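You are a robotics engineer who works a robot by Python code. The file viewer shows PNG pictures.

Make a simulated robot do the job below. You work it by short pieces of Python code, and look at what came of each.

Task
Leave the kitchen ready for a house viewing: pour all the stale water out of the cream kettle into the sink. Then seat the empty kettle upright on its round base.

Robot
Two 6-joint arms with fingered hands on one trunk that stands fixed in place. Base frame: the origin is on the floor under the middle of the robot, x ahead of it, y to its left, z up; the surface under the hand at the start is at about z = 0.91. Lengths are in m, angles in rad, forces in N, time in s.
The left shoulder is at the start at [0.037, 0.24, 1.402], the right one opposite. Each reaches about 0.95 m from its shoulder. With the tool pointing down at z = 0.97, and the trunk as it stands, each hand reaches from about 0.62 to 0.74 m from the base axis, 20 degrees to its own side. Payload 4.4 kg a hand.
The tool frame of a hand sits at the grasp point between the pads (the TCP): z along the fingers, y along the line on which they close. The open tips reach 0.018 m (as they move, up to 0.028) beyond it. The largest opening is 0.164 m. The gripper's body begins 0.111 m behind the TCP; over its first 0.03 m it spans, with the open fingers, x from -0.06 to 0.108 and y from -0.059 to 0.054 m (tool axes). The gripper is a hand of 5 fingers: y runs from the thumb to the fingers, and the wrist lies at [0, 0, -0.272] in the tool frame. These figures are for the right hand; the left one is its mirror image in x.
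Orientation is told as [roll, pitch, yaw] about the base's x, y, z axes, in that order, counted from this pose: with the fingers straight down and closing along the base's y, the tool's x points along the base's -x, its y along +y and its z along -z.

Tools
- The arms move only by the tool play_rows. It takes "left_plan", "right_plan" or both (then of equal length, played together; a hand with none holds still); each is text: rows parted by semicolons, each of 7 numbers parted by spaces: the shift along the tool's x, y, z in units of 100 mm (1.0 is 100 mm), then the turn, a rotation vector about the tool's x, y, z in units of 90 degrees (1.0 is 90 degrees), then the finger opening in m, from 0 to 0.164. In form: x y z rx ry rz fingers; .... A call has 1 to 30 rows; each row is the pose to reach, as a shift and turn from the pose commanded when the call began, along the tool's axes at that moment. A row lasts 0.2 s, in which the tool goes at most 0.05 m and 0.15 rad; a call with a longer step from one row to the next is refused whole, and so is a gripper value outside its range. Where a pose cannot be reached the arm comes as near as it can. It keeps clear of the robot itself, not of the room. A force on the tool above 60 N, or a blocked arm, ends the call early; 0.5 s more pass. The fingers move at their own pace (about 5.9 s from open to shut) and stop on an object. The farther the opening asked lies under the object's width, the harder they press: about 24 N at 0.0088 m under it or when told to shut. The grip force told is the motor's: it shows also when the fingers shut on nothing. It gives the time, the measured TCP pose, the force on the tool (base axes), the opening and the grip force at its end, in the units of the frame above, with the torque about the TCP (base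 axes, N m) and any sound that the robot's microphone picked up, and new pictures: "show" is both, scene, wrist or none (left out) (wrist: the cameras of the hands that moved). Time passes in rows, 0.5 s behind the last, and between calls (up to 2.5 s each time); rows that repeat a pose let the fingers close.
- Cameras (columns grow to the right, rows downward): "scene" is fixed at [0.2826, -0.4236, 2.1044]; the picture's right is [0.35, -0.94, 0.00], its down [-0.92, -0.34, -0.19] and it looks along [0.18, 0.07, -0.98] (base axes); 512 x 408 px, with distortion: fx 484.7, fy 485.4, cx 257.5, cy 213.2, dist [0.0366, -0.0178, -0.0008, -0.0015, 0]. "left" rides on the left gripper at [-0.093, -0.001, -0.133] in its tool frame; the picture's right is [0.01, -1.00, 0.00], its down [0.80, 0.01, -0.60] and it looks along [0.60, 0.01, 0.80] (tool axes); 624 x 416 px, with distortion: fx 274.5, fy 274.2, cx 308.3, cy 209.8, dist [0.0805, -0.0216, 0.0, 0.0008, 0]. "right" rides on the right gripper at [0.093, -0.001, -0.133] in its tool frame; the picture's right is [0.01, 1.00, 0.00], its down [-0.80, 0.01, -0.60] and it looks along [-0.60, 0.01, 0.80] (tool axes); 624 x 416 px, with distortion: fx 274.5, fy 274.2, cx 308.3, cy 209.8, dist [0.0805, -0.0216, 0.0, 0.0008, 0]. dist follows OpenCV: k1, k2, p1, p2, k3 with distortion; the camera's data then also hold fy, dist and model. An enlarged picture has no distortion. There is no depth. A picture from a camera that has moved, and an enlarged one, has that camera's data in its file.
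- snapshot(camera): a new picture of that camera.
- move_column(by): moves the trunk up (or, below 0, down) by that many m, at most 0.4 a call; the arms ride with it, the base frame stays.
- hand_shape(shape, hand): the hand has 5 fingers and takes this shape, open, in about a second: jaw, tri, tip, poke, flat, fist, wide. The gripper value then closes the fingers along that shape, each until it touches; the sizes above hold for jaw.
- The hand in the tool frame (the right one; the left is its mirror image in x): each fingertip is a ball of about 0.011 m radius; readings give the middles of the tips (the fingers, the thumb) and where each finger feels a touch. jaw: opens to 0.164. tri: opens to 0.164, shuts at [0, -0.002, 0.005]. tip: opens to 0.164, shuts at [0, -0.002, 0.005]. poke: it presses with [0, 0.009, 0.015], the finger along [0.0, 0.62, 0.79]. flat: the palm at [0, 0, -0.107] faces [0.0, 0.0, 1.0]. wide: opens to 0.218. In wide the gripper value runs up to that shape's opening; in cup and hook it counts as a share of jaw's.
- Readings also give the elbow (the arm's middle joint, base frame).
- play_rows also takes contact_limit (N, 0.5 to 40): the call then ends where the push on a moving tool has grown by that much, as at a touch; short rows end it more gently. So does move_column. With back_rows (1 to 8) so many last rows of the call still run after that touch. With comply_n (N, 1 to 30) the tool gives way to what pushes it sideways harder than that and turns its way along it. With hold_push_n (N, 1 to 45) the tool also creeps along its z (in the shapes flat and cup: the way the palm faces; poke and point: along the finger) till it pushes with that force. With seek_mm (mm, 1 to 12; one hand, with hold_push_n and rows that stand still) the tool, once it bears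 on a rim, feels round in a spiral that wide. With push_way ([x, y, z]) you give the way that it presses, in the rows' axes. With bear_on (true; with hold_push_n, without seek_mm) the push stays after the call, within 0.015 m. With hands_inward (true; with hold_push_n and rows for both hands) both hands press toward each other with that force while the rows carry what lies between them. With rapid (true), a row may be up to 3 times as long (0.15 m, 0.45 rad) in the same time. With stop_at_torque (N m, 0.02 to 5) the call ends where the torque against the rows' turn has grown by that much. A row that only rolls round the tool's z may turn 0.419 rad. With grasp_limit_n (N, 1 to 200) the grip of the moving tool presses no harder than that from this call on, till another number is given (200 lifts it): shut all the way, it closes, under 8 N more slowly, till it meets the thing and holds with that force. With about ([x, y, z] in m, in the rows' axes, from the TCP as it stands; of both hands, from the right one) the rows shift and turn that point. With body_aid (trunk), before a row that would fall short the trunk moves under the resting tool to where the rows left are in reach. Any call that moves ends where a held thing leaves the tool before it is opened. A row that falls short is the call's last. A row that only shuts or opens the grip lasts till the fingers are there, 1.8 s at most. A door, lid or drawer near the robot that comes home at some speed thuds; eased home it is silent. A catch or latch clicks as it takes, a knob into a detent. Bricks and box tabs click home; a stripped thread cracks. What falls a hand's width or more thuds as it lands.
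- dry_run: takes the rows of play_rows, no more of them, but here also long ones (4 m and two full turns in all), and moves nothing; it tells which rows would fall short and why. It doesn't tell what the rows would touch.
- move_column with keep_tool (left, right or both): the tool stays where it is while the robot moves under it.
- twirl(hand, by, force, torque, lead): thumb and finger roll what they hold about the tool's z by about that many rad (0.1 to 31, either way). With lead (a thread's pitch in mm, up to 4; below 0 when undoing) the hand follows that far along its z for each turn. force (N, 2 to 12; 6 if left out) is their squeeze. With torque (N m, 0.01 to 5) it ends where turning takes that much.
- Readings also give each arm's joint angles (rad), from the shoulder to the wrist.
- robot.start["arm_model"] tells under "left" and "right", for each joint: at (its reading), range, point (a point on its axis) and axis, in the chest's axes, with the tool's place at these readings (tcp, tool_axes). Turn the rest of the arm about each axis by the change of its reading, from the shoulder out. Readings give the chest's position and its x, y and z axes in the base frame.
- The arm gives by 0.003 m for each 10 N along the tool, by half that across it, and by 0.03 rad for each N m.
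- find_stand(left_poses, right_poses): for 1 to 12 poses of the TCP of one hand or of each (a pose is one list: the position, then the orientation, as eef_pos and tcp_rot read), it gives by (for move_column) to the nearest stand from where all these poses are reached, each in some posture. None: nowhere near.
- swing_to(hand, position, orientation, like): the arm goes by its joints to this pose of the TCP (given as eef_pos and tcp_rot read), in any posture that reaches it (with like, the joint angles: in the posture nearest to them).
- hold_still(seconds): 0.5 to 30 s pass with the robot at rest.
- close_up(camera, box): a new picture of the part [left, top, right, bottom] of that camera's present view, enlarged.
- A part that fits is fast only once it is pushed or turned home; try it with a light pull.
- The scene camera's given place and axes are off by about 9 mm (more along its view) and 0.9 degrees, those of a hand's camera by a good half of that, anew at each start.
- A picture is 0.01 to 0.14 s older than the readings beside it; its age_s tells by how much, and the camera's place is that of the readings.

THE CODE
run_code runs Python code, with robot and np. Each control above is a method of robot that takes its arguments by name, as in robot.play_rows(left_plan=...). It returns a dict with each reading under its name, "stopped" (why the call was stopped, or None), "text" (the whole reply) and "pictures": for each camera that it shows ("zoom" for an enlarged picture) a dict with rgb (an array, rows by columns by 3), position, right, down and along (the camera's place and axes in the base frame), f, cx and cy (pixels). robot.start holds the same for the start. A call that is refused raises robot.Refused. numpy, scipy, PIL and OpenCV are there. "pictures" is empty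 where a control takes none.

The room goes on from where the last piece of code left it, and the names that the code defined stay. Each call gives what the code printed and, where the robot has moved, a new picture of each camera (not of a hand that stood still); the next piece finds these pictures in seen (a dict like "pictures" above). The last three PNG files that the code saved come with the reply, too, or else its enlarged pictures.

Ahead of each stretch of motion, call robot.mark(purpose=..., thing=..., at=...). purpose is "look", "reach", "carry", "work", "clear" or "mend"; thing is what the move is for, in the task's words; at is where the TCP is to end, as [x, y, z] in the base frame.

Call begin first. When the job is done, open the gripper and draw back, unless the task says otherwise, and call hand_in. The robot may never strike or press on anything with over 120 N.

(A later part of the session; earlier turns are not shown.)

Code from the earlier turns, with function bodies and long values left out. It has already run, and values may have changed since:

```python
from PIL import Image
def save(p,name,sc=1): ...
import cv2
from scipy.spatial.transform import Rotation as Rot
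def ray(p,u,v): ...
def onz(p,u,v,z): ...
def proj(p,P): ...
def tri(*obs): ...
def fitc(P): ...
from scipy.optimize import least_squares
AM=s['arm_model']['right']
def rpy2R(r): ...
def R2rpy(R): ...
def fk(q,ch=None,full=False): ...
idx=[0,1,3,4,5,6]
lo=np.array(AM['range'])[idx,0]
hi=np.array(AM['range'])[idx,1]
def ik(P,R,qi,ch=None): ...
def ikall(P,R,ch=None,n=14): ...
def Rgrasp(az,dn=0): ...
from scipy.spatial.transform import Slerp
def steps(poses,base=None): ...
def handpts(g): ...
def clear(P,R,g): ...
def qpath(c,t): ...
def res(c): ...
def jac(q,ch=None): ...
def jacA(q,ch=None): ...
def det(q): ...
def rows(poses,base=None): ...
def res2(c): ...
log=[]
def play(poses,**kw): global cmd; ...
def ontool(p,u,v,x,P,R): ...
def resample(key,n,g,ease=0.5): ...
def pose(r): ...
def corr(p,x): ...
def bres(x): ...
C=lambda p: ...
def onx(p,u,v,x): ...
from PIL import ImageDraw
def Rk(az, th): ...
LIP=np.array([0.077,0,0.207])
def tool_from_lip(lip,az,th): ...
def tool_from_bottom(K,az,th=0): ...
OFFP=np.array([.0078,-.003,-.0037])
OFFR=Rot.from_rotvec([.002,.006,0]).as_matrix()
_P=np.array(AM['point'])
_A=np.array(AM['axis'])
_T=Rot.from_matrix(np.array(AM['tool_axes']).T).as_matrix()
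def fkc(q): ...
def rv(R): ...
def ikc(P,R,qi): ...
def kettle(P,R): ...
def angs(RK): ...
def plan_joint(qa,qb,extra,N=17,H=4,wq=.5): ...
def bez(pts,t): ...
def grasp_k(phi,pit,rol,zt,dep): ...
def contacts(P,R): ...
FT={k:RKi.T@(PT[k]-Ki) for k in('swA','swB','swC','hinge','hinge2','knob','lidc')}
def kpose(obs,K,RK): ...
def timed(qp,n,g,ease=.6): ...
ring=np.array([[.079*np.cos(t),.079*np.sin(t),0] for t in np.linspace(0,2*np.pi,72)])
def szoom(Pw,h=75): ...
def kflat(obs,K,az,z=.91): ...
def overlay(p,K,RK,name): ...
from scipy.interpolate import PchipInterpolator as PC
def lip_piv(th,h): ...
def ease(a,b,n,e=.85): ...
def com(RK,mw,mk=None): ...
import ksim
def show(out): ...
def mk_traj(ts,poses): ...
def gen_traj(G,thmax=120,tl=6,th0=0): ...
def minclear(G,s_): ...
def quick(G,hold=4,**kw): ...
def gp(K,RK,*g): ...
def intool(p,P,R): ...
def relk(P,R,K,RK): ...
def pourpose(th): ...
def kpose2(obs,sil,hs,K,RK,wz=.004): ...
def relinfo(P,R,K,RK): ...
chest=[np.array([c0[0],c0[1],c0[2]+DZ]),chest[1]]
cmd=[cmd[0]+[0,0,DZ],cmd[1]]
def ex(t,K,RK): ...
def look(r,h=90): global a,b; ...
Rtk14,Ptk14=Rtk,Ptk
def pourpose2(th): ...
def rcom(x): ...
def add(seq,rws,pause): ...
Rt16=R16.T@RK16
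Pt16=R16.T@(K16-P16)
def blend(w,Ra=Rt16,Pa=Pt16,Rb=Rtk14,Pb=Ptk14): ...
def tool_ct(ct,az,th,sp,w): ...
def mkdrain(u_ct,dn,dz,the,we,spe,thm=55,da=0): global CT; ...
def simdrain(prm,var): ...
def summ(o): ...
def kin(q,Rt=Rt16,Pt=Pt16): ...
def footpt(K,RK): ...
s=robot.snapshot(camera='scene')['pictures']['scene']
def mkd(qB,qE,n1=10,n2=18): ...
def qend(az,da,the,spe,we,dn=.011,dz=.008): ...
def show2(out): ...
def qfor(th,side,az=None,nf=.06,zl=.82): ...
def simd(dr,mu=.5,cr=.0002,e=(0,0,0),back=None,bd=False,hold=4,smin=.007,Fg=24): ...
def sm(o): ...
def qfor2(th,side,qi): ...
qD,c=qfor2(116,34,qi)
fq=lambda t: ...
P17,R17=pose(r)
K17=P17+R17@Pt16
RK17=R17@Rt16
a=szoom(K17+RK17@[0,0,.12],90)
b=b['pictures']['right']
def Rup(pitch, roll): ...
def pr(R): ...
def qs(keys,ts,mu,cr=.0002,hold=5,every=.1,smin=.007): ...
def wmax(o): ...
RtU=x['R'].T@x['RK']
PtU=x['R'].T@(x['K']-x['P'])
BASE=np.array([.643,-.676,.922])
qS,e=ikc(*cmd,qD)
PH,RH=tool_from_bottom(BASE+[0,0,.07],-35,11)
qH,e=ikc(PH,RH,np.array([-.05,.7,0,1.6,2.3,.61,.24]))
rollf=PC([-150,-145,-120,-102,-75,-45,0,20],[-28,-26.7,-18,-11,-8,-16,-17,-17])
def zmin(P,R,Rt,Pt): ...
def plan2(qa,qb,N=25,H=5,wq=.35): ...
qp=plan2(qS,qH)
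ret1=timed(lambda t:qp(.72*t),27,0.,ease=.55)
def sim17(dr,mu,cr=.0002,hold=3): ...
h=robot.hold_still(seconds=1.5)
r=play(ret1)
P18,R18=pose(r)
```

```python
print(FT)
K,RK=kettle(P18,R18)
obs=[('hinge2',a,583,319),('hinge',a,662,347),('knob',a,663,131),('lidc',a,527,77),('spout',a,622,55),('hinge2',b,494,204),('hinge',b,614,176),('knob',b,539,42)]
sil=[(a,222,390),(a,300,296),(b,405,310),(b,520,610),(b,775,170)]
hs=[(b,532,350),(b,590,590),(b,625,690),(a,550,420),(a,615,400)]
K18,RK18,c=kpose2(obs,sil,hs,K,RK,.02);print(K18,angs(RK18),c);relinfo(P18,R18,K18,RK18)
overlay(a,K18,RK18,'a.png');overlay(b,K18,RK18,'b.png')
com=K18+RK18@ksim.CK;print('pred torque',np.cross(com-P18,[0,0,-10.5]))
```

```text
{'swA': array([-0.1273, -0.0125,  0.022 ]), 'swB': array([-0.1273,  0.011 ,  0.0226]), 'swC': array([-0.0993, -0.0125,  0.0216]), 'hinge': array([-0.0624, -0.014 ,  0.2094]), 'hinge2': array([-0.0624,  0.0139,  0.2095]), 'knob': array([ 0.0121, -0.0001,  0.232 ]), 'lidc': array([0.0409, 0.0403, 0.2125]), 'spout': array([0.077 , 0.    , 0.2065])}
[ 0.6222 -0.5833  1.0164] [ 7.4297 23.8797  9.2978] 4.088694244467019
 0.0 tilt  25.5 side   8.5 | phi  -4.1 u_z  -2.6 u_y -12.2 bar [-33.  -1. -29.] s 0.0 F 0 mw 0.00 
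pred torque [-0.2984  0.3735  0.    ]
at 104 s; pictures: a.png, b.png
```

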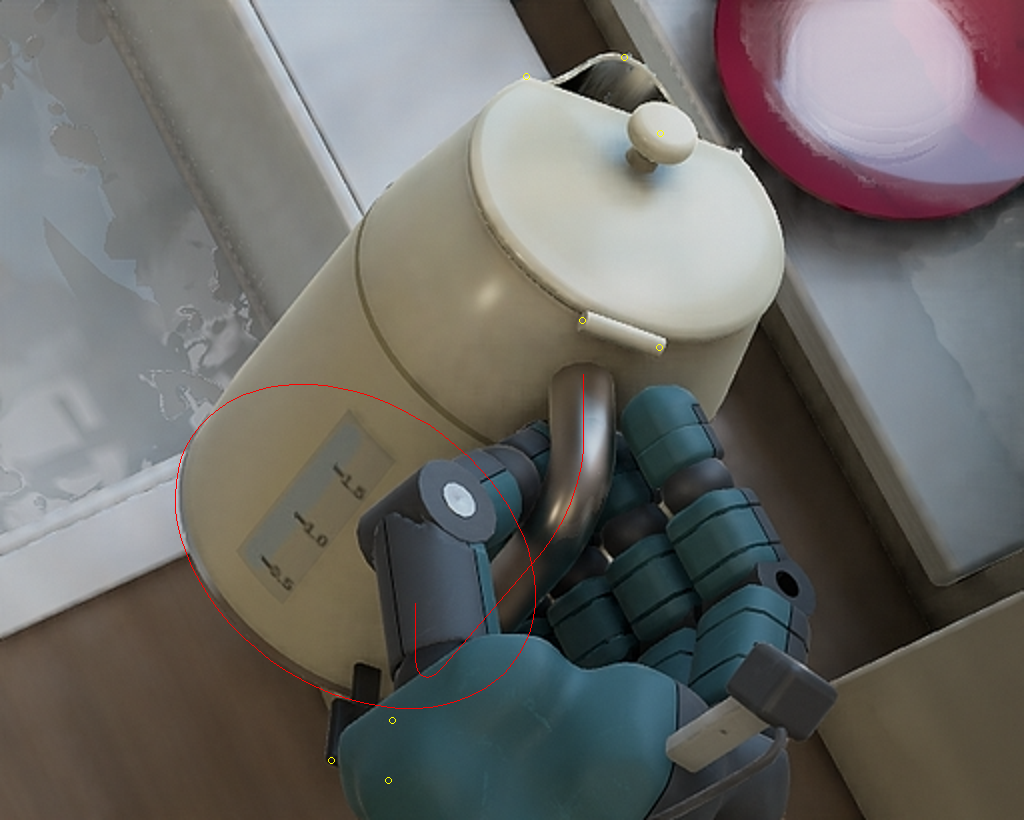

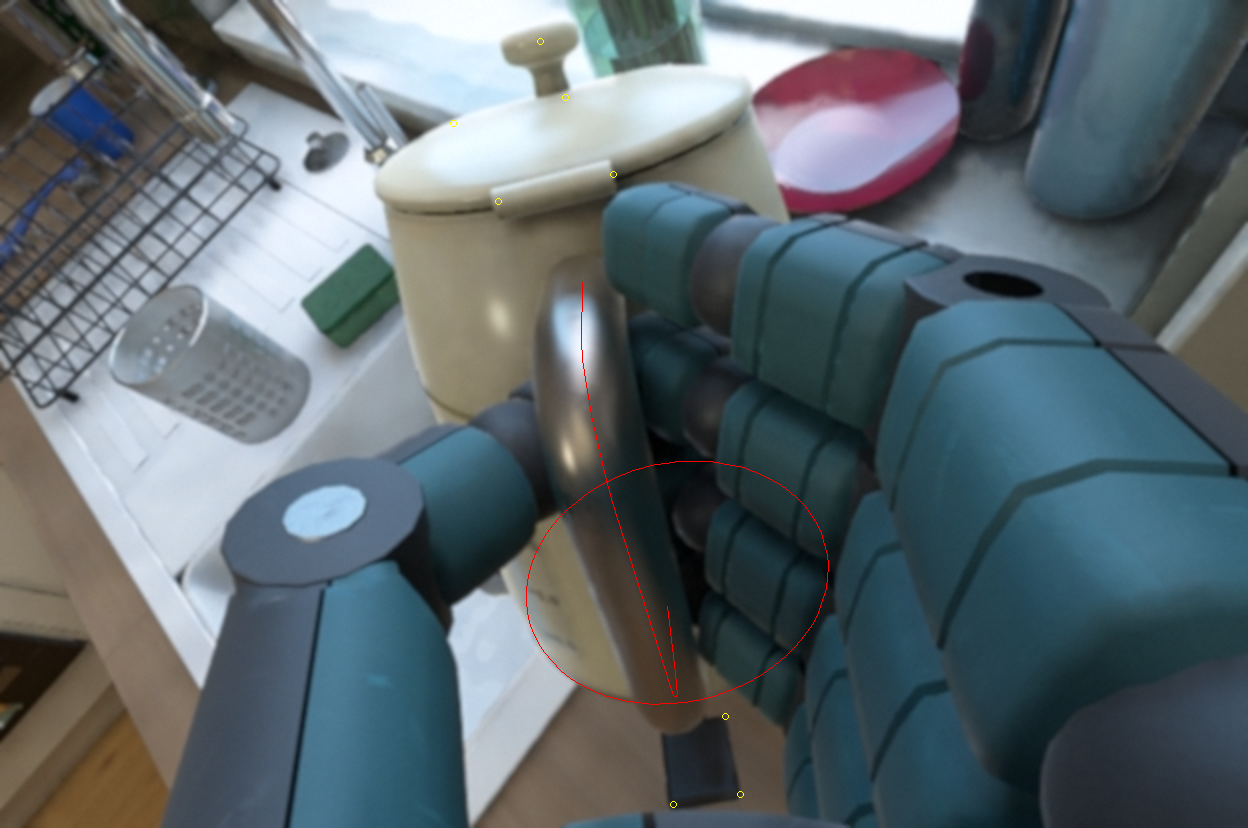

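```python
Rt18=R18.T@RK18;Pt18=R18.T@(K18-P18)
def simfrom(P,R,K,RK,dr,mu,cr=.0002,hold=3,smin=.004,every=.1):
    seq=[(0,(P,R)),(.3,(P,R))];add(seq,[(x[0],x[1]) for x in dr],hold)
    return ksim.sim(mk_traj([x[0] for x in seq],[x[1] for x in seq]),seq[-1][0],K,RK,mw=0,mk=1.07,mu=mu,creep=cr,every=every,s0=smin+.001,smin=smin,back=True)
qA,e=ikc(*cmd,np.array(r['right_joint angles']))
Rtk,Ptk=blend(.5,Rt18,Pt18,RtU,PtU)
PH,RH=tool_from_bottom(BASE+[0,0,.04],-35,4);qH,e=ikc(PH,RH,np.array([-.05,.6,0,1.5,2.0,.6,.5]));print(qA,qH,pr(RH),PH)
def ex(t,K,RK):
    z=(K+ring@RK.T)[:,2].min();return [max(.957+.012*np.sin(np.pi*t)-z,0)*20,(RK[2,1]-.1*(1-t))*1.5,min(angs(RK)[1]-4,0)*.03]
qp2=plan_joint(qA,qH,ex,H=3)
for t in np.linspace(0,1,9):
    q=qp2(t);P,R=fkc(q);K,RK=kettle(P,R);print('%.2f'%t,q.round(2),P.round(3),np.round(pr(R)),K.round(3),angs(RK).round(0))
ret2=timed(qp2,13,0.,ease=.7);print(steps(ret2).max(0))
for mu,cr in((.5,.0002),(1,.0002),(1,.00007)):
    o=simfrom(P18,R18,K18,RK18,ret2,mu,cr);print(mu,cr,'zmin %.3f'%min((x['K']+ring@x['RK'].T)[:,2].min() for x in o),sm(o[3]),sm(o[32]),sm(o[-1]),o[-1]['con'],o[-1]['K'])
# scan small offsets across the wrist singularity
tc=[t for t in np.linspace(0,1,200) if qp2(t)[5]>0][0];qc=qp2(tc);q_=qc.copy();q_[5]+=.01
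ax6=rv(fkc(q_)[1]@fkc(qc)[1].T)/.01;axp=np.cross(ax6,fkc(qc)[1][:,2])
def offs(rw,d):
    n=len(rw);return [(P,Rot.from_rotvec(axp*d*np.sin(np.pi*(i+1)/n)).as_matrix()@R,g) for i,(P,R,g) in enumerate(rw)]
for d in(-.09,-.06,-.04,-.02,0,.02,.04,.06,.09):
    print(d,robot.dry_run(right_plan=rows(offs(ret2,d)))['text'].split('\n')[0][:160])
```

```text
[-0.0628  1.2399  0.      1.494   1.5895 -0.4136  1.5218] [-0.0702  0.615   0.      1.5704  2.1439  0.6175  0.3258] (np.float64(-2.0876040567173395), np.float64(-14.320780627214623)) [ 0.5725 -0.6347  1.1256]
0.00 [-0.06  1.24  0.    1.49  1.59 -0.41  1.52] [ 0.603 -0.623  1.194] [-29. -17.] [ 0.606 -0.599  1.012] [ 6. 29.  6.]
0.12 [-0.1   1.18  0.    1.49  1.67 -0.28  1.39] [ 0.601 -0.626  1.182] [-23. -18.] [ 0.622 -0.603  1.002] [ 4. 24.  5.]
0.25 [-0.13  1.11  0.    1.49  1.76 -0.15  1.24] [ 0.597 -0.631  1.172] [-17. -18.] [ 0.635 -0.611  0.994] [ 1. 18.  5.]
0.38 [-0.15  1.03  0.    1.5   1.84 -0.02  1.09] [ 0.592 -0.634  1.163] [-12. -17.] [ 0.647 -0.62   0.989] [-4. 13.  4.]
0.50 [-0.15  0.95  0.    1.51  1.92  0.1   0.92] [ 0.588 -0.634  1.154] [ -8. -17.] [ 0.656 -0.63   0.984] [-8.  9.  3.]
0.62 [-0.15  0.86  0.    1.53  2.    0.22  0.75] [ 0.584 -0.635  1.145] [ -5. -16.] [ 0.66  -0.641  0.978] [-14.   6.   2.]
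0.75 [-0.13  0.78  0.    1.54  2.07  0.35  0.59] [ 0.58  -0.636  1.137] [ -3. -16.] [ 0.659 -0.654  0.972] [-21.   5.   1.]
0.88 [-0.1   0.69  0.    1.56  2.11  0.48  0.45] [ 0.577 -0.637  1.131] [ -2. -15.] [ 0.653 -0.667  0.968] [-28.   4.   1.]
1.00 [-0.07  0.61  0.    1.57  2.14  0.62  0.33] [ 0.572 -0.635  1.126] [ -2. -14.] [ 0.643 -0.676  0.962] [-35.   4.   0.]
[0.0101 0.1131]
0.5 0.0002 zmin 0.945 [ 30  7| -4   3 -15 s 4.0 F10] [  6  1| -6   4 -14 s 4.0 F 8] [  8  2| -8   6 -13 s 4.0 F 8] 2t 4B 4v Tt Tv [ 0.6433 -0.6538  0.9557]
1 0.0002 zmin 0.945 [ 30  7| -4   2 -15 s 4.0 F 5] [  6  1| -6   4 -14 s 4.0 F 8] [  8  2| -8   6 -13 s 4.0 F 8] 2t 4B 4v Tt Tv [ 0.6431 -0.6545  0.9558]
1 7e-05 zmin 0.951 [ 30  7| -4   2 -15 s 4.0 F 4] [  5  1| -5   3 -14 s 4.0 F 7] [  6  1| -5   4 -14 s 4.0 F 7] 2t 4B 4v Tt Tv [ 0.6432 -0.6636  0.9585]
-0.09 right hand would fall short: row 7, 8, 9, 10, 11, 12, 13 (row 7: joint 6 at its end (1 is at the shoulder); short by 0.009 m and 0.105 rad; another posture of t
-0.06 right hand would fall short: row 7, 8, 9, 10, 11, 12, 13 (row 7: joint 6 at its end (1 is at the shoulder); short by 0.01 m and 0.122 rad; another posture of th
-0.04 right hand would fall short: row 6, 7, 8, 9, 10, 11, 12, 13 (row 6: the arm can't take that pose from this posture; short by 0.008 m and 0.087 rad; another post
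-0.02 right hand would fall short: row 6, 7, 8, 9, 10, 11, 12, 13 (row 6: the arm can't take that pose from this posture; short by 0.008 m and 0.087 rad; another post
0 right hand would fall short: row 6, 7, 8, 9, 10, 11, 12, 13 (row 6: the arm can't take that pose from this posture; short by 0.005 m and 0.052 rad; another post
0.02 right hand would fall short: row 6 (row 6: the arm can't take that pose from this posture; short by 0.005 m and 0.052 rad; another posture of the arm reaches th
0.04 right hand would fall short: row 6, 7, 8, 9 (row 6: joint 4 at its end (1 is at the shoulder); short by 0.005 m and 0.052 rad; another posture of the arm reache
0.06 right hand would fall short: row 6, 7, 8, 9, 10 (row 6: joint 4 at its end (1 is at the shoulder); short by 0.006 m and 0.07 rad; another posture of the arm rea
0.09 right hand would fall short: row 6, 7, 8, 9, 10, 11, 12 (row 6: joint 4 at its end (1 is at the shoulder); short by 0.008 m and 0.087 rad; another posture of th
at 104 s; pictures: scene
```

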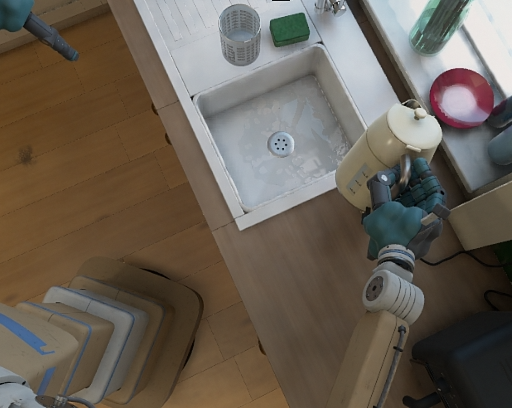

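```python
print(chest,OFFP,rv(OFFR))
def fkraw(q,ch):
    R=np.eye(3);t=np.zeros(3)
    for i in idx:
        Ri=cv2.Rodrigues(_A[i]*(q[i]-AM['at'][i]))[0];t=t+R@(_P[i]-Ri@_P[i]);R=R@Ri
    return ch[0]+ch[1]@(R@np.array(AM['tcp'])+t),ch[1]@R@_T
for rr in log[-8:]:
    ch=[np.array(rr['chest position']),np.array(rr['chest axes']).T];P,R=fkraw(np.array(rr['right_joint angles']),ch);Pm,Rm=pose(rr)
    Pc,Rc=fkc(np.array(rr['right_joint angles']))
    print((Pm-P).round(4),rv(Rm@R.T).round(4),'| fkc',(Pm-Pc).round(4),rv(Rm@Rc.T).round(4))
q=qA
for i,(P,R,g) in enumerate(ret2):
    tt=np.linspace(0,1,400);j=np.argmin([np.linalg.norm(fkc(qp2(t))[0]-P) for t in tt]);print(i+1,qp2(tt[j]).round(3))
for d in(.005,.01,.015,.02,.025,.03):
    print(d,robot.dry_run(right_plan=rows(offs(ret2,d)))['text'].split('\n')[0][:400])
```

```text
[array([ 0.0052, -0.0016,  1.4729]), array([[ 1.    ,  0.    ,  0.0054],
       [ 0.    ,  1.    , -0.0017],
       [-0.0054,  0.0017,  1.    ]])] [ 0.0078 -0.003  -0.0037] [0.002 0.006 0.   ]
[ 0.0067 -0.0038 -0.0048] [ 0.0026  0.0075 -0.003 ] | fkc [-0.0002 -0.0018 -0.0814] [ 0.0015  0.0027 -0.003 ]
[ 0.0071 -0.0025 -0.0042] [ 0.0011  0.0075 -0.0007] | fkc [ 0.0013 -0.0013 -0.0818] [-0.0002  0.0035 -0.0006]
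[ 0.0074 -0.0028 -0.0065] [0.0038 0.0065 0.0001] | fkc [ 0.0041 -0.0012 -0.0037] [0.0024 0.002  0.0001]
[ 0.0052 -0.0025 -0.0048] [ 0.0029  0.0055 -0.0003] | fkc [ 0.004  -0.0012 -0.0031] [ 0.0011  0.0024 -0.0003]
[ 0.0059 -0.0022 -0.0046] [0.0025 0.0058 0.0003] | fkc [ 0.0056  0.0008 -0.0032] [0.0004 0.0033 0.0003]
[ 0.0053 -0.0018 -0.004 ] [ 0.0019  0.0056 -0.0001] | fkc [ 0.0052  0.0003 -0.0025] [-0.0002  0.0035 -0.    ]
[ 0.006  -0.0019 -0.005 ] [ 0.0021  0.0053 -0.0002] | fkc [ 0.0041 -0.0015 -0.0031] [ 0.001   0.0025 -0.0002]
[ 0.0073 -0.003  -0.0077] [0.0046 0.0058 0.0009] | fkc [ 0.0032 -0.0032 -0.0053] [0.0049 0.0013 0.0008]
1 [-0.072  1.227  0.     1.493  1.608 -0.384  1.492]
2 [-0.084  1.208  0.     1.491  1.635 -0.341  1.449]
3 [-0.103  1.178  0.     1.489  1.676 -0.275  1.38 ]
4 [-0.125  1.131  0.     1.489  1.734 -0.183  1.28 ]
5 [-0.144  1.065  0.     1.494  1.807 -0.07   1.145]
6 [-0.153  0.983  0.     1.505  1.889  0.051  0.985]
7 [-0.151  0.893  0.     1.52   1.973  0.175  0.812]
8 [-0.14   0.811  0.     1.536  2.042  0.293  0.655]
9 [-0.121  0.741  0.     1.548  2.089  0.402  0.53 ]
10 [-0.102  0.689  0.     1.557  2.116  0.489  0.443]
11 [-0.087  0.653  0.     1.564  2.13   0.55   0.386]
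12 [-0.077  0.631  0.     1.568  2.138  0.589  0.351]
13 [-0.07   0.615  0.     1.57   2.144  0.617  0.326]
0.005 every row is in reach
0.01 every row is in reach
0.015 every row is in reach
0.02 right hand would fall short: row 6 (row 6: the arm can't take that pose from this posture; short by 0.005 m and 0.052 rad; another posture of the arm reaches the last pose; with body_aid the robot looks for a place from which the rows are in reach)
0.025 right hand would fall short: row 6, 7 (row 6: the arm can't take that pose from this posture; short by 0.007 m and 0.07 rad; another posture of the arm reaches the last pose; with body_aid the robot looks for a place from which the rows are in reach)
0.03 right hand would fall short: row 6, 7, 8, 9 (row 6: the arm can't take that pose from this posture; short by 0.007 m and 0.07 rad; another posture of the arm reaches the last pose; with body_aid the robot looks for a place from which the rows are in reach)
at 104 s; pictures: scene
```

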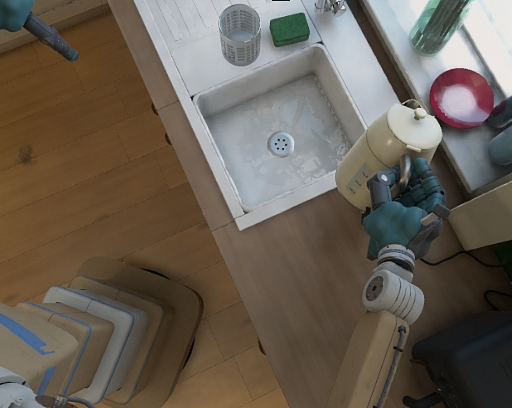

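```python
PH,RH=tool_from_bottom(BASE+[-.002,-.006,.042],-35,4);qH,e=ikc(PH,RH,qH)
qp2=plan_joint(qA,qH,ex,H=3);ret2=timed(qp2,13,0.,ease=.7)
ok=[d for d in np.arange(-.005,.03,.0025) if robot.dry_run(right_plan=rows(offs(ret2,d)))['text'].startswith('every')]
print(np.round(ok,4))
if len(ok)>=4:
    d=float(np.mean(ok))+.001;rw=offs(ret2,d)
    robot.mark(purpose='carry',thing='empty cream kettle to its round base',at=[float(x) for x in PH])
    r=play(rw);P19,R19=pose(r);look(r,90)
```

```text
[0.005  0.0075 0.01   0.0125 0.015 ]
time_s: 107.4
right_eef_pos: [0.5729, -0.6393, 1.1295]
right_tcp_rot: [-1.43, 1.313, 1.074]
right_ft_force: [0.8, 0.0, -9.5]
right_wrist_torque: [-0.01, 0.73, -0.03]
right_finger_gap: 0.0
right_grip_force: 23.8
right_shape: jaw
right_fingertips: [[0.0431, -0.0002, 0.0046], [0.0136, 0.0003, 0.0046], [-0.0139, -0.0004, 0.0053], [-0.0431, -0.0007, 0.0049], [0.0001, -0.0152, 0.0018]]
right_touch: [-, -, [-0.0156, 0.0074, -0.0213], [-0.049, -0.0001, 0.0172], [0.0062, -0.0125, 0.0022]]
right_joint angles: [-0.082, 0.635, 0.0, 1.593, 2.171, 0.623, 0.323]
right_elbow: [0.0236, -0.4524, 1.1914]
right joints allow a turn about the tool's z of: [2.618, -3.316]
trunk travel left (down, up): [-0.726, 0.016]
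chest position: [0.0112, -0.0047, 1.4728]
chest axes: [[1.0, 0.0, -0.0069], [0.0, 1.0, 0.003], [0.0069, -0.003, 1.0]]
stops so far: 1, the hardest at 64 N
stopped None cmd [ 0.5705 -0.6407  1.1276] rot err [ 0.0045 -0.0027  0.0049]
rigid kettle [ 0.6441 -0.6795  0.9659] [-34.6958   4.0194   0.3021] lip [ 0.7185 -0.7324  1.167 ]
at 107 s; pictures: scene, right, a.png, b.png
```

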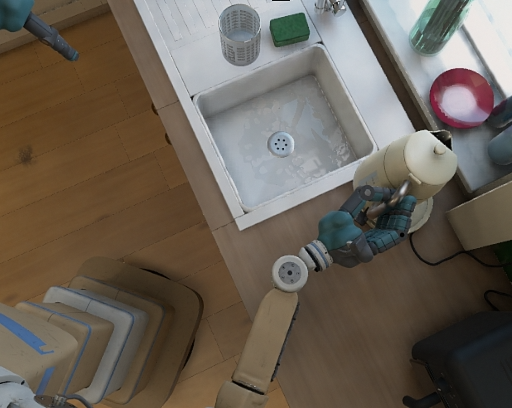

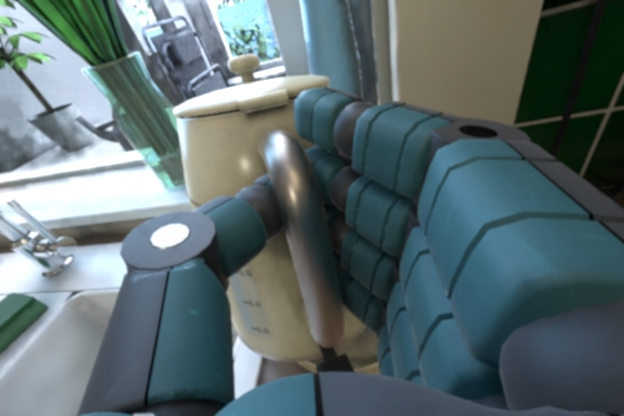

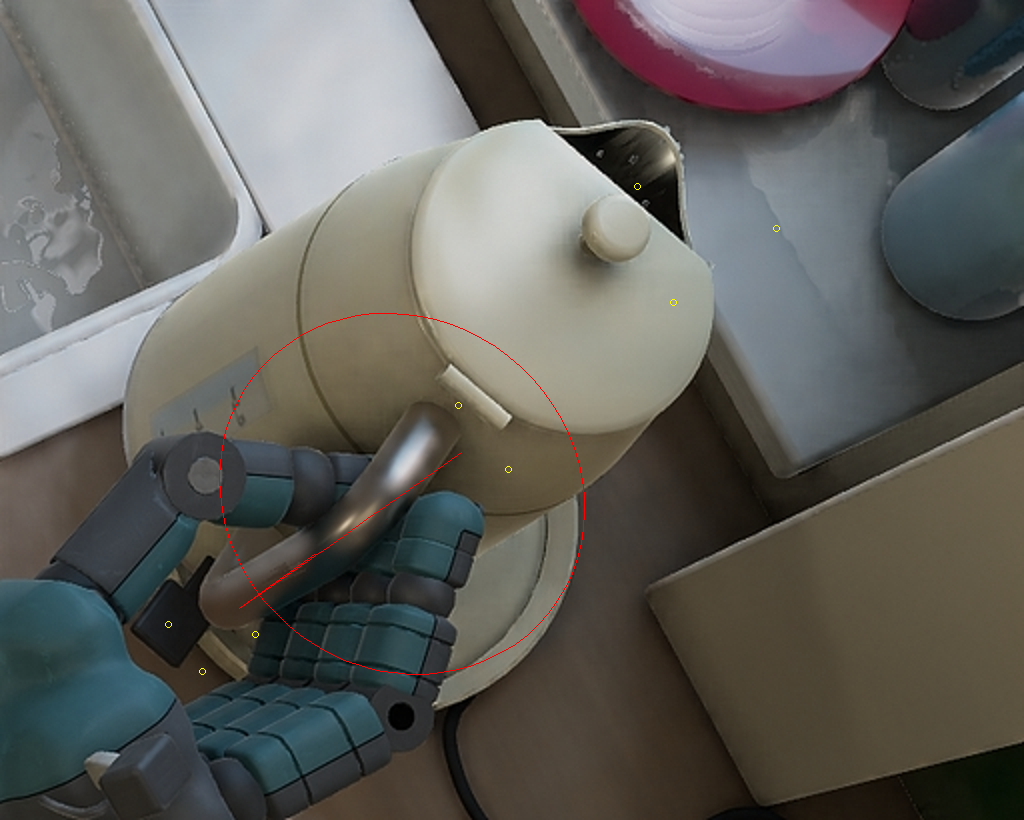

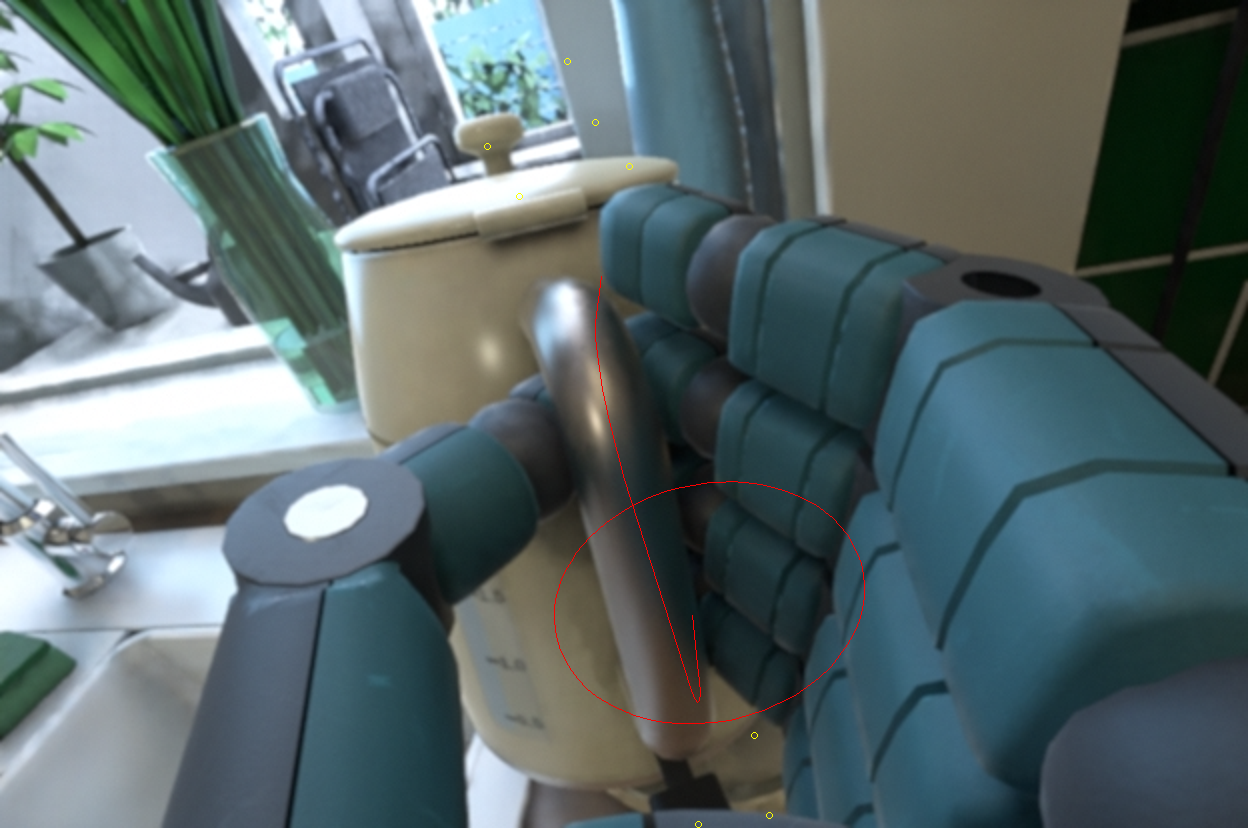

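```python
K,RK=kettle(P19,R19)
obs=[('hinge2',a,445,371),('hinge',a,506,424),('knob',a,617,228),('lidc',a,540,120),('spout',a,672,132),('hinge2',b,477,223),('hinge',b,585,202),('knob',b,489,132),('swB',a,133,628),('swA',a,177,666),('swC',b,715,773)]
sil=[(a,200,285),(a,290,226),(b,470,690),(b,362,400)]
hs=[(b,555,420),(b,600,585),(b,628,700),(a,375,460),(a,250,548)]
K19,RK19,c=kpose2(obs,sil,hs,K,RK,.02);print(K19,angs(RK19),c);relinfo(P19,R19,K19,RK19)
overlay(a,K19,RK19,'a.png');overlay(b,K19,RK19,'b.png')
com=K19+RK19@ksim.CK;print('pred torque',np.cross(com-P19,[0,0,-10.5]),'zmin',(K19+ring@RK19.T)[:,2].min())
```

```text
[ 0.6509 -0.6343  0.9575] [-18.8621   9.8455   6.1773] 54.527636760796284
 0.0 tilt  11.6 side   6.1 | phi -14.8 u_z   9.2 u_y -11.5 bar [-30.  -0. -29.] s 0.0 F 0 mw 0.00 
pred torque [0.0218 0.7831 0.    ] zmin 0.941607871957927
at 107 s; pictures: a.png, b.png
```

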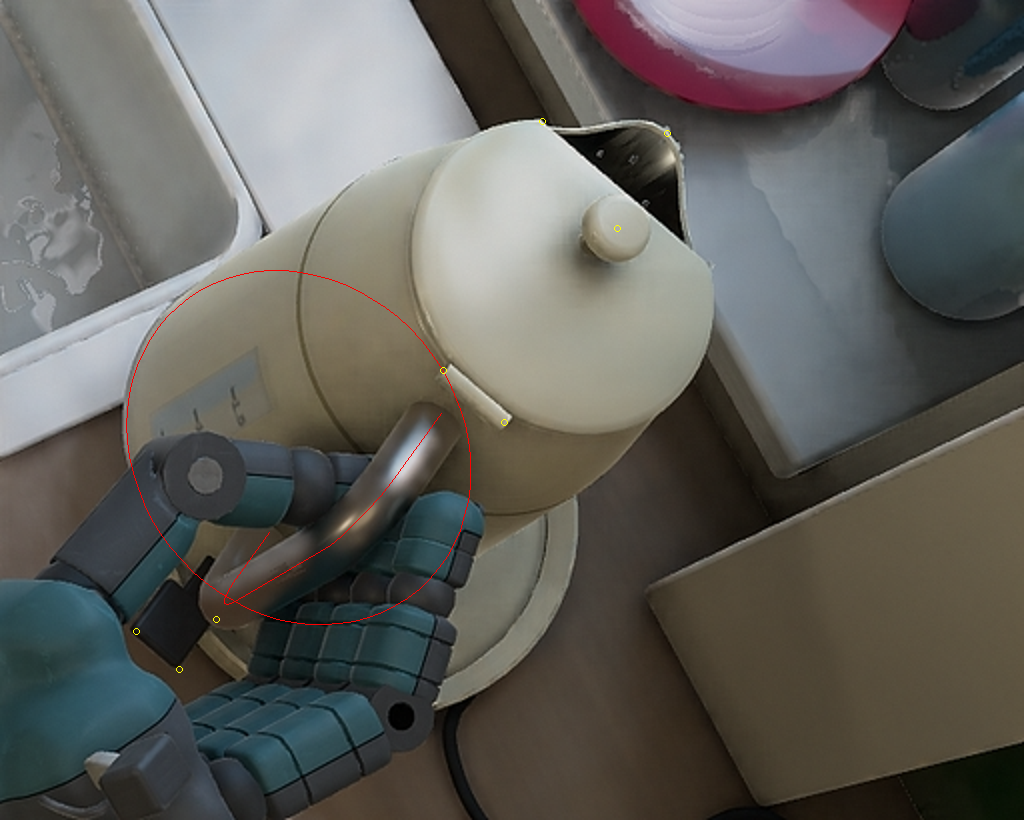

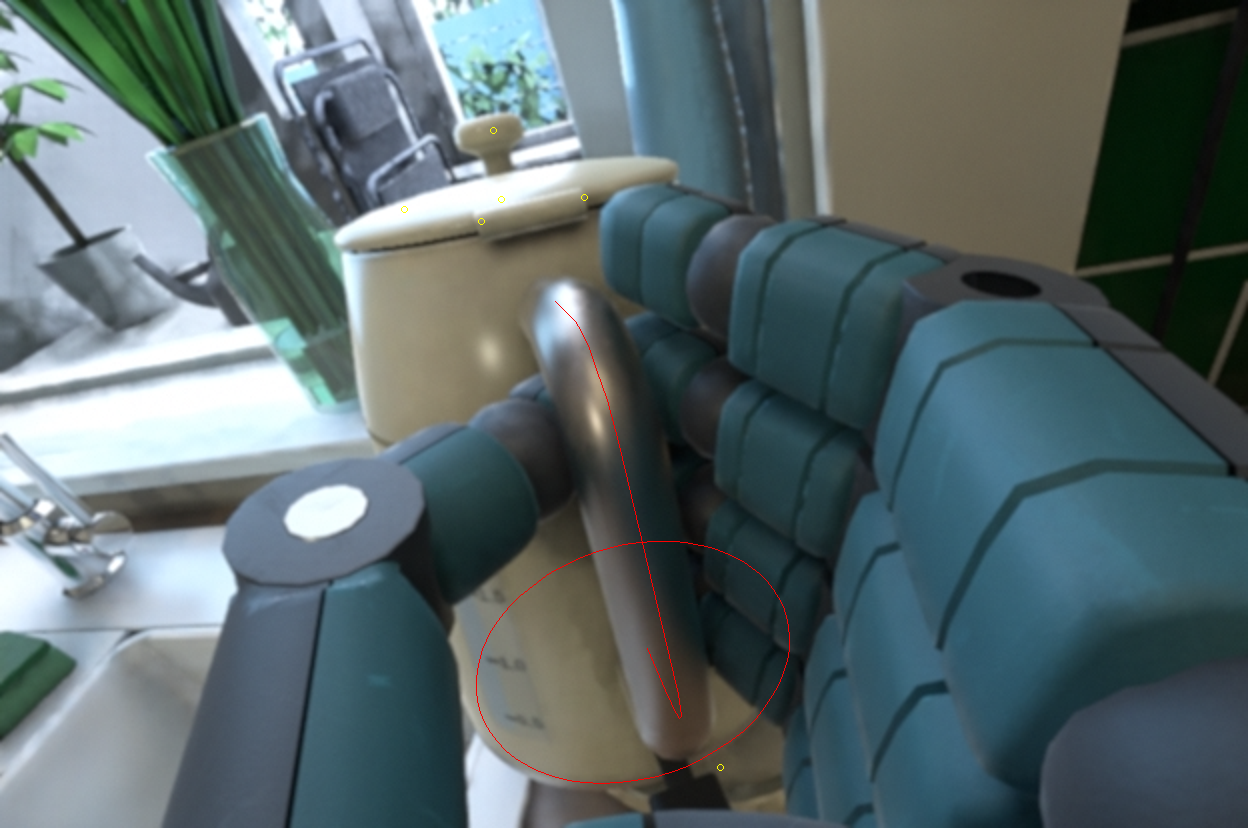

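```python
def circ(c,rr,z): 
    t=np.linspace(0,2*np.pi,73);return np.c_[c[0]+rr*np.cos(t),c[1]+rr*np.sin(t),z+0*t]
def ovc(p,name,cs,sc=2,crop=None):
    im=Image.fromarray(p['rgb']);im=im.resize((im.width*sc,im.height*sc),Image.BICUBIC);d_=ImageDraw.Draw(im)
    for W,col in cs:
        for u,v in (proj(C(p),W)+.5)*sc-.5: d_.ellipse([u-1,v-1,u+1,v+1],fill=col)
    (im.crop(crop) if crop else im).save(name)
cs=[(circ(BASE,.092,.93),'red'),(circ(BASE,.08,.923),'blue')]
z=szoom(BASE,52);ovc(z,'a.png',cs+[(K19+ring@RK19.T,'green')])
ovc(s,'s.png',cs,10,(3450,1500,4450,2500))
b=robot.close_up(camera='right',box=[130,0,480,380])['pictures']['zoom'];overlay(b,K19,RK19,'b.png')
```

```text
at 107 s; pictures: a.png, s.png, b.png
```

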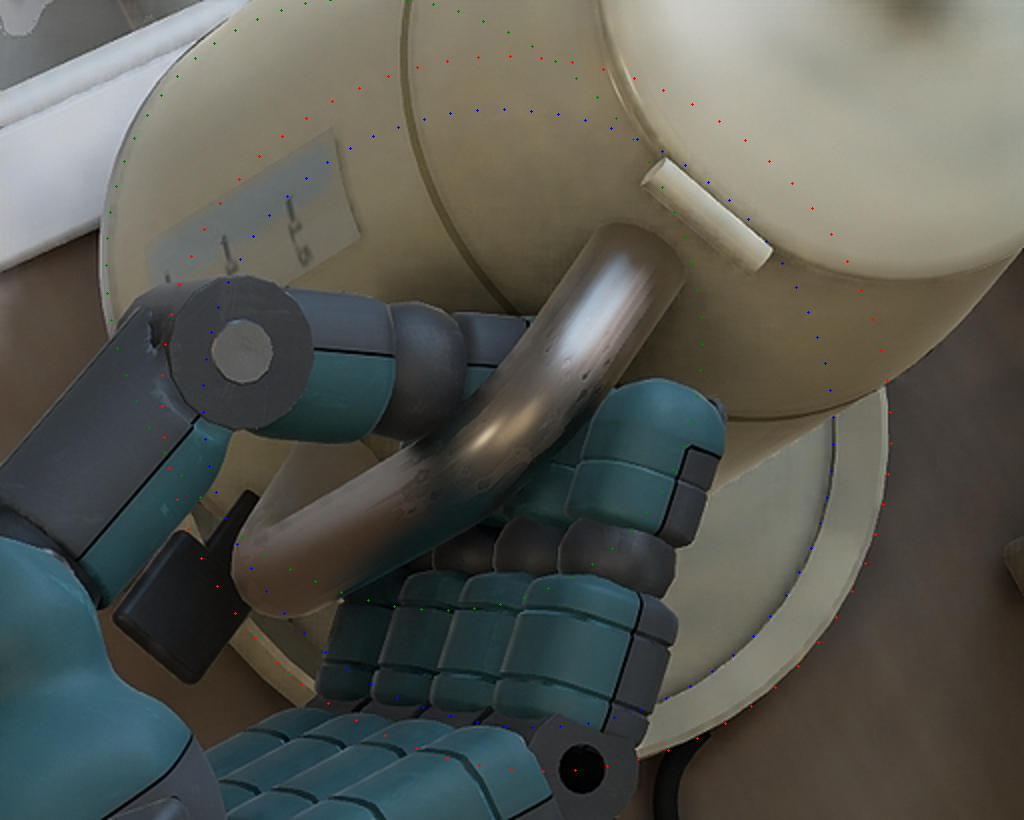

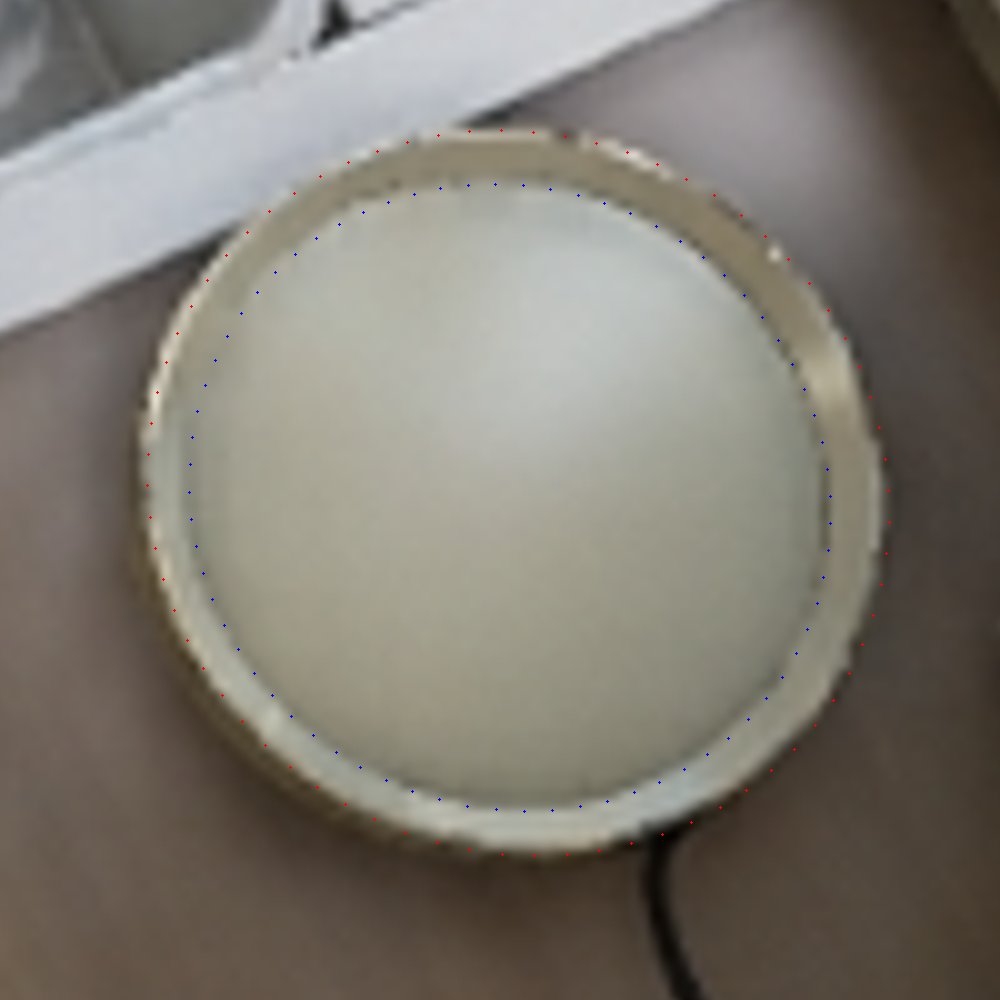

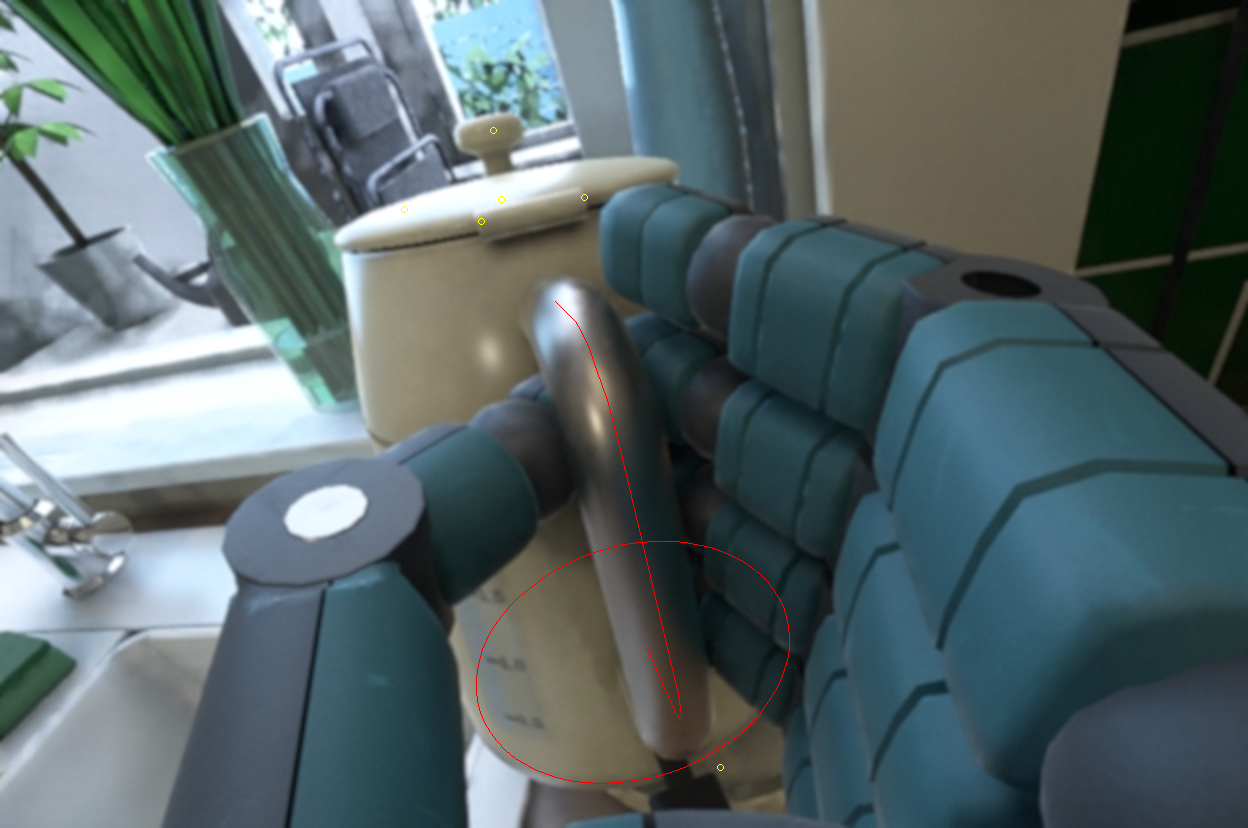

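```python
Rt19=R19.T@RK19;Pt19=R19.T@(K19-P19)
Rtk,Ptk=blend(1.25,Rt18,Pt18,Rt19,Pt19)
dP=cmd[0]-P19;dR=cmd[1]@R19.T
Kp,RKp=kettle(P19,R19);print(Kp,angs(RKp))
def tgt(xy,az,th,sd,zl):
    RK=Rot.from_euler('ZYX',[az,th,sd],degrees=True).as_matrix();K=np.array([xy[0],xy[1],zl-(ring@RK.T)[:,2].min()]);R=RK@Rtk.T
    return K-R@Ptk+dP,dR@R
PL,RL=tgt(BASE[:2]+[-.002,.002],-19,7,4.5,.923)
n=9;u=ease(0,1,n,.6);sl=Slerp([0,1],Rot.from_matrix([cmd[1],RL]))
fx=PC([0,.35,.7,1],[0,.6,.985,1]);rw=[]
for t in u:
    w=float(fx(t));R=sl(w).as_matrix();P=cmd[0]+(PL-cmd[0])*w
    Rr,Pp=blend(1+.25*t,Rt18,Pt18,Rt19,Pt19);zl=zmin(P-dP,dR.T@R,Rr,Pp);P=P+[0,0,float(PC([0,.3,.6,1],[.9416,.947,.942,.923])(t))-zl];rw.append((P,R,0.))
print(np.array([x[0] for x in rw]).round(4),steps(rw).max(0),pr(RL))
d_=robot.dry_run(right_plan=rows(rw))['text'];print(d_)
if d_.startswith('every'):
    robot.mark(purpose='carry',thing='empty cream kettle onto its round base',at=[float(x) for x in PL])
    r=play(rw);P20,R20=pose(r);look(r,90)
```

```text
[ 0.6464 -0.6241  0.9546] [-15.2199  12.3001   7.5498]
[[ 0.5686 -0.6439  1.1282]
 [ 0.5659 -0.6486  1.1287]
 [ 0.5621 -0.6553  1.1283]
 [ 0.5578 -0.6627  1.1253]
 [ 0.5536 -0.6701  1.1194]
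 [ 0.5523 -0.6724  1.1142]
 [ 0.5522 -0.6726  1.1089]
 [ 0.5521 -0.6727  1.1048]
 [ 0.5521 -0.6727  1.102 ]] [0.0104 0.0281] (np.float64(4.127680194222032), np.float64(-13.366787267910862))
every row is in reach
right fingertips at the last pose, as now bent (base frame): [[0.549, -0.68, 1.145], [0.554, -0.676, 1.117], [0.56, -0.673, 1.09], [0.566, -0.669, 1.062], [0.564, -0.661, 1.107]]
time_s: 109.5
right_eef_pos: [0.5552, -0.6709, 1.1023]
right_tcp_rot: [-1.839, 1.323, 0.616]
right_ft_force: [-0.7, -0.3, -11.4]
right_wrist_torque: [0.06, 0.77, -0.01]
right_finger_gap: 0.0
right_grip_force: 24.1
right_shape: jaw
right_fingertips: [[0.0431, -0.0002, 0.0046], [0.0136, 0.0003, 0.0046], [-0.0139, -0.0004, 0.0053], [-0.0431, -0.0007, 0.0049], [0.0001, -0.0152, 0.0018]]
right_touch: [-, -, [-0.0148, 0.007, -0.0222], [-0.0493, -0.0001, 0.0182], [0.0052, -0.0114, 0.0022]]
right_joint angles: [-0.065, 0.593, 0.0, 1.401, 1.766, 0.639, 0.693]
right_elbow: [0.0262, -0.439, 1.1791]
right joints allow a turn about the tool's z of: [2.269, -3.665]
trunk travel left (down, up): [-0.726, 0.016]
chest position: [0.0112, -0.005, 1.4728]
chest axes: [[1.0, 0.0, -0.0069], [0.0, 1.0, 0.0032], [0.0069, -0.0032, 1.0]]
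stops so far: 1, the hardest at 64 N
stopped None cmd [ 0.5521 -0.6727  1.102 ] rot err [0.0074 0.0004 0.0003]
rigid kettle [ 0.6411 -0.6735  0.9325] [-19.2538   7.2254   4.5959] lip [ 0.7323 -0.7229  1.1275]
at 110 s; pictures: scene, right, a.png, b.png
```

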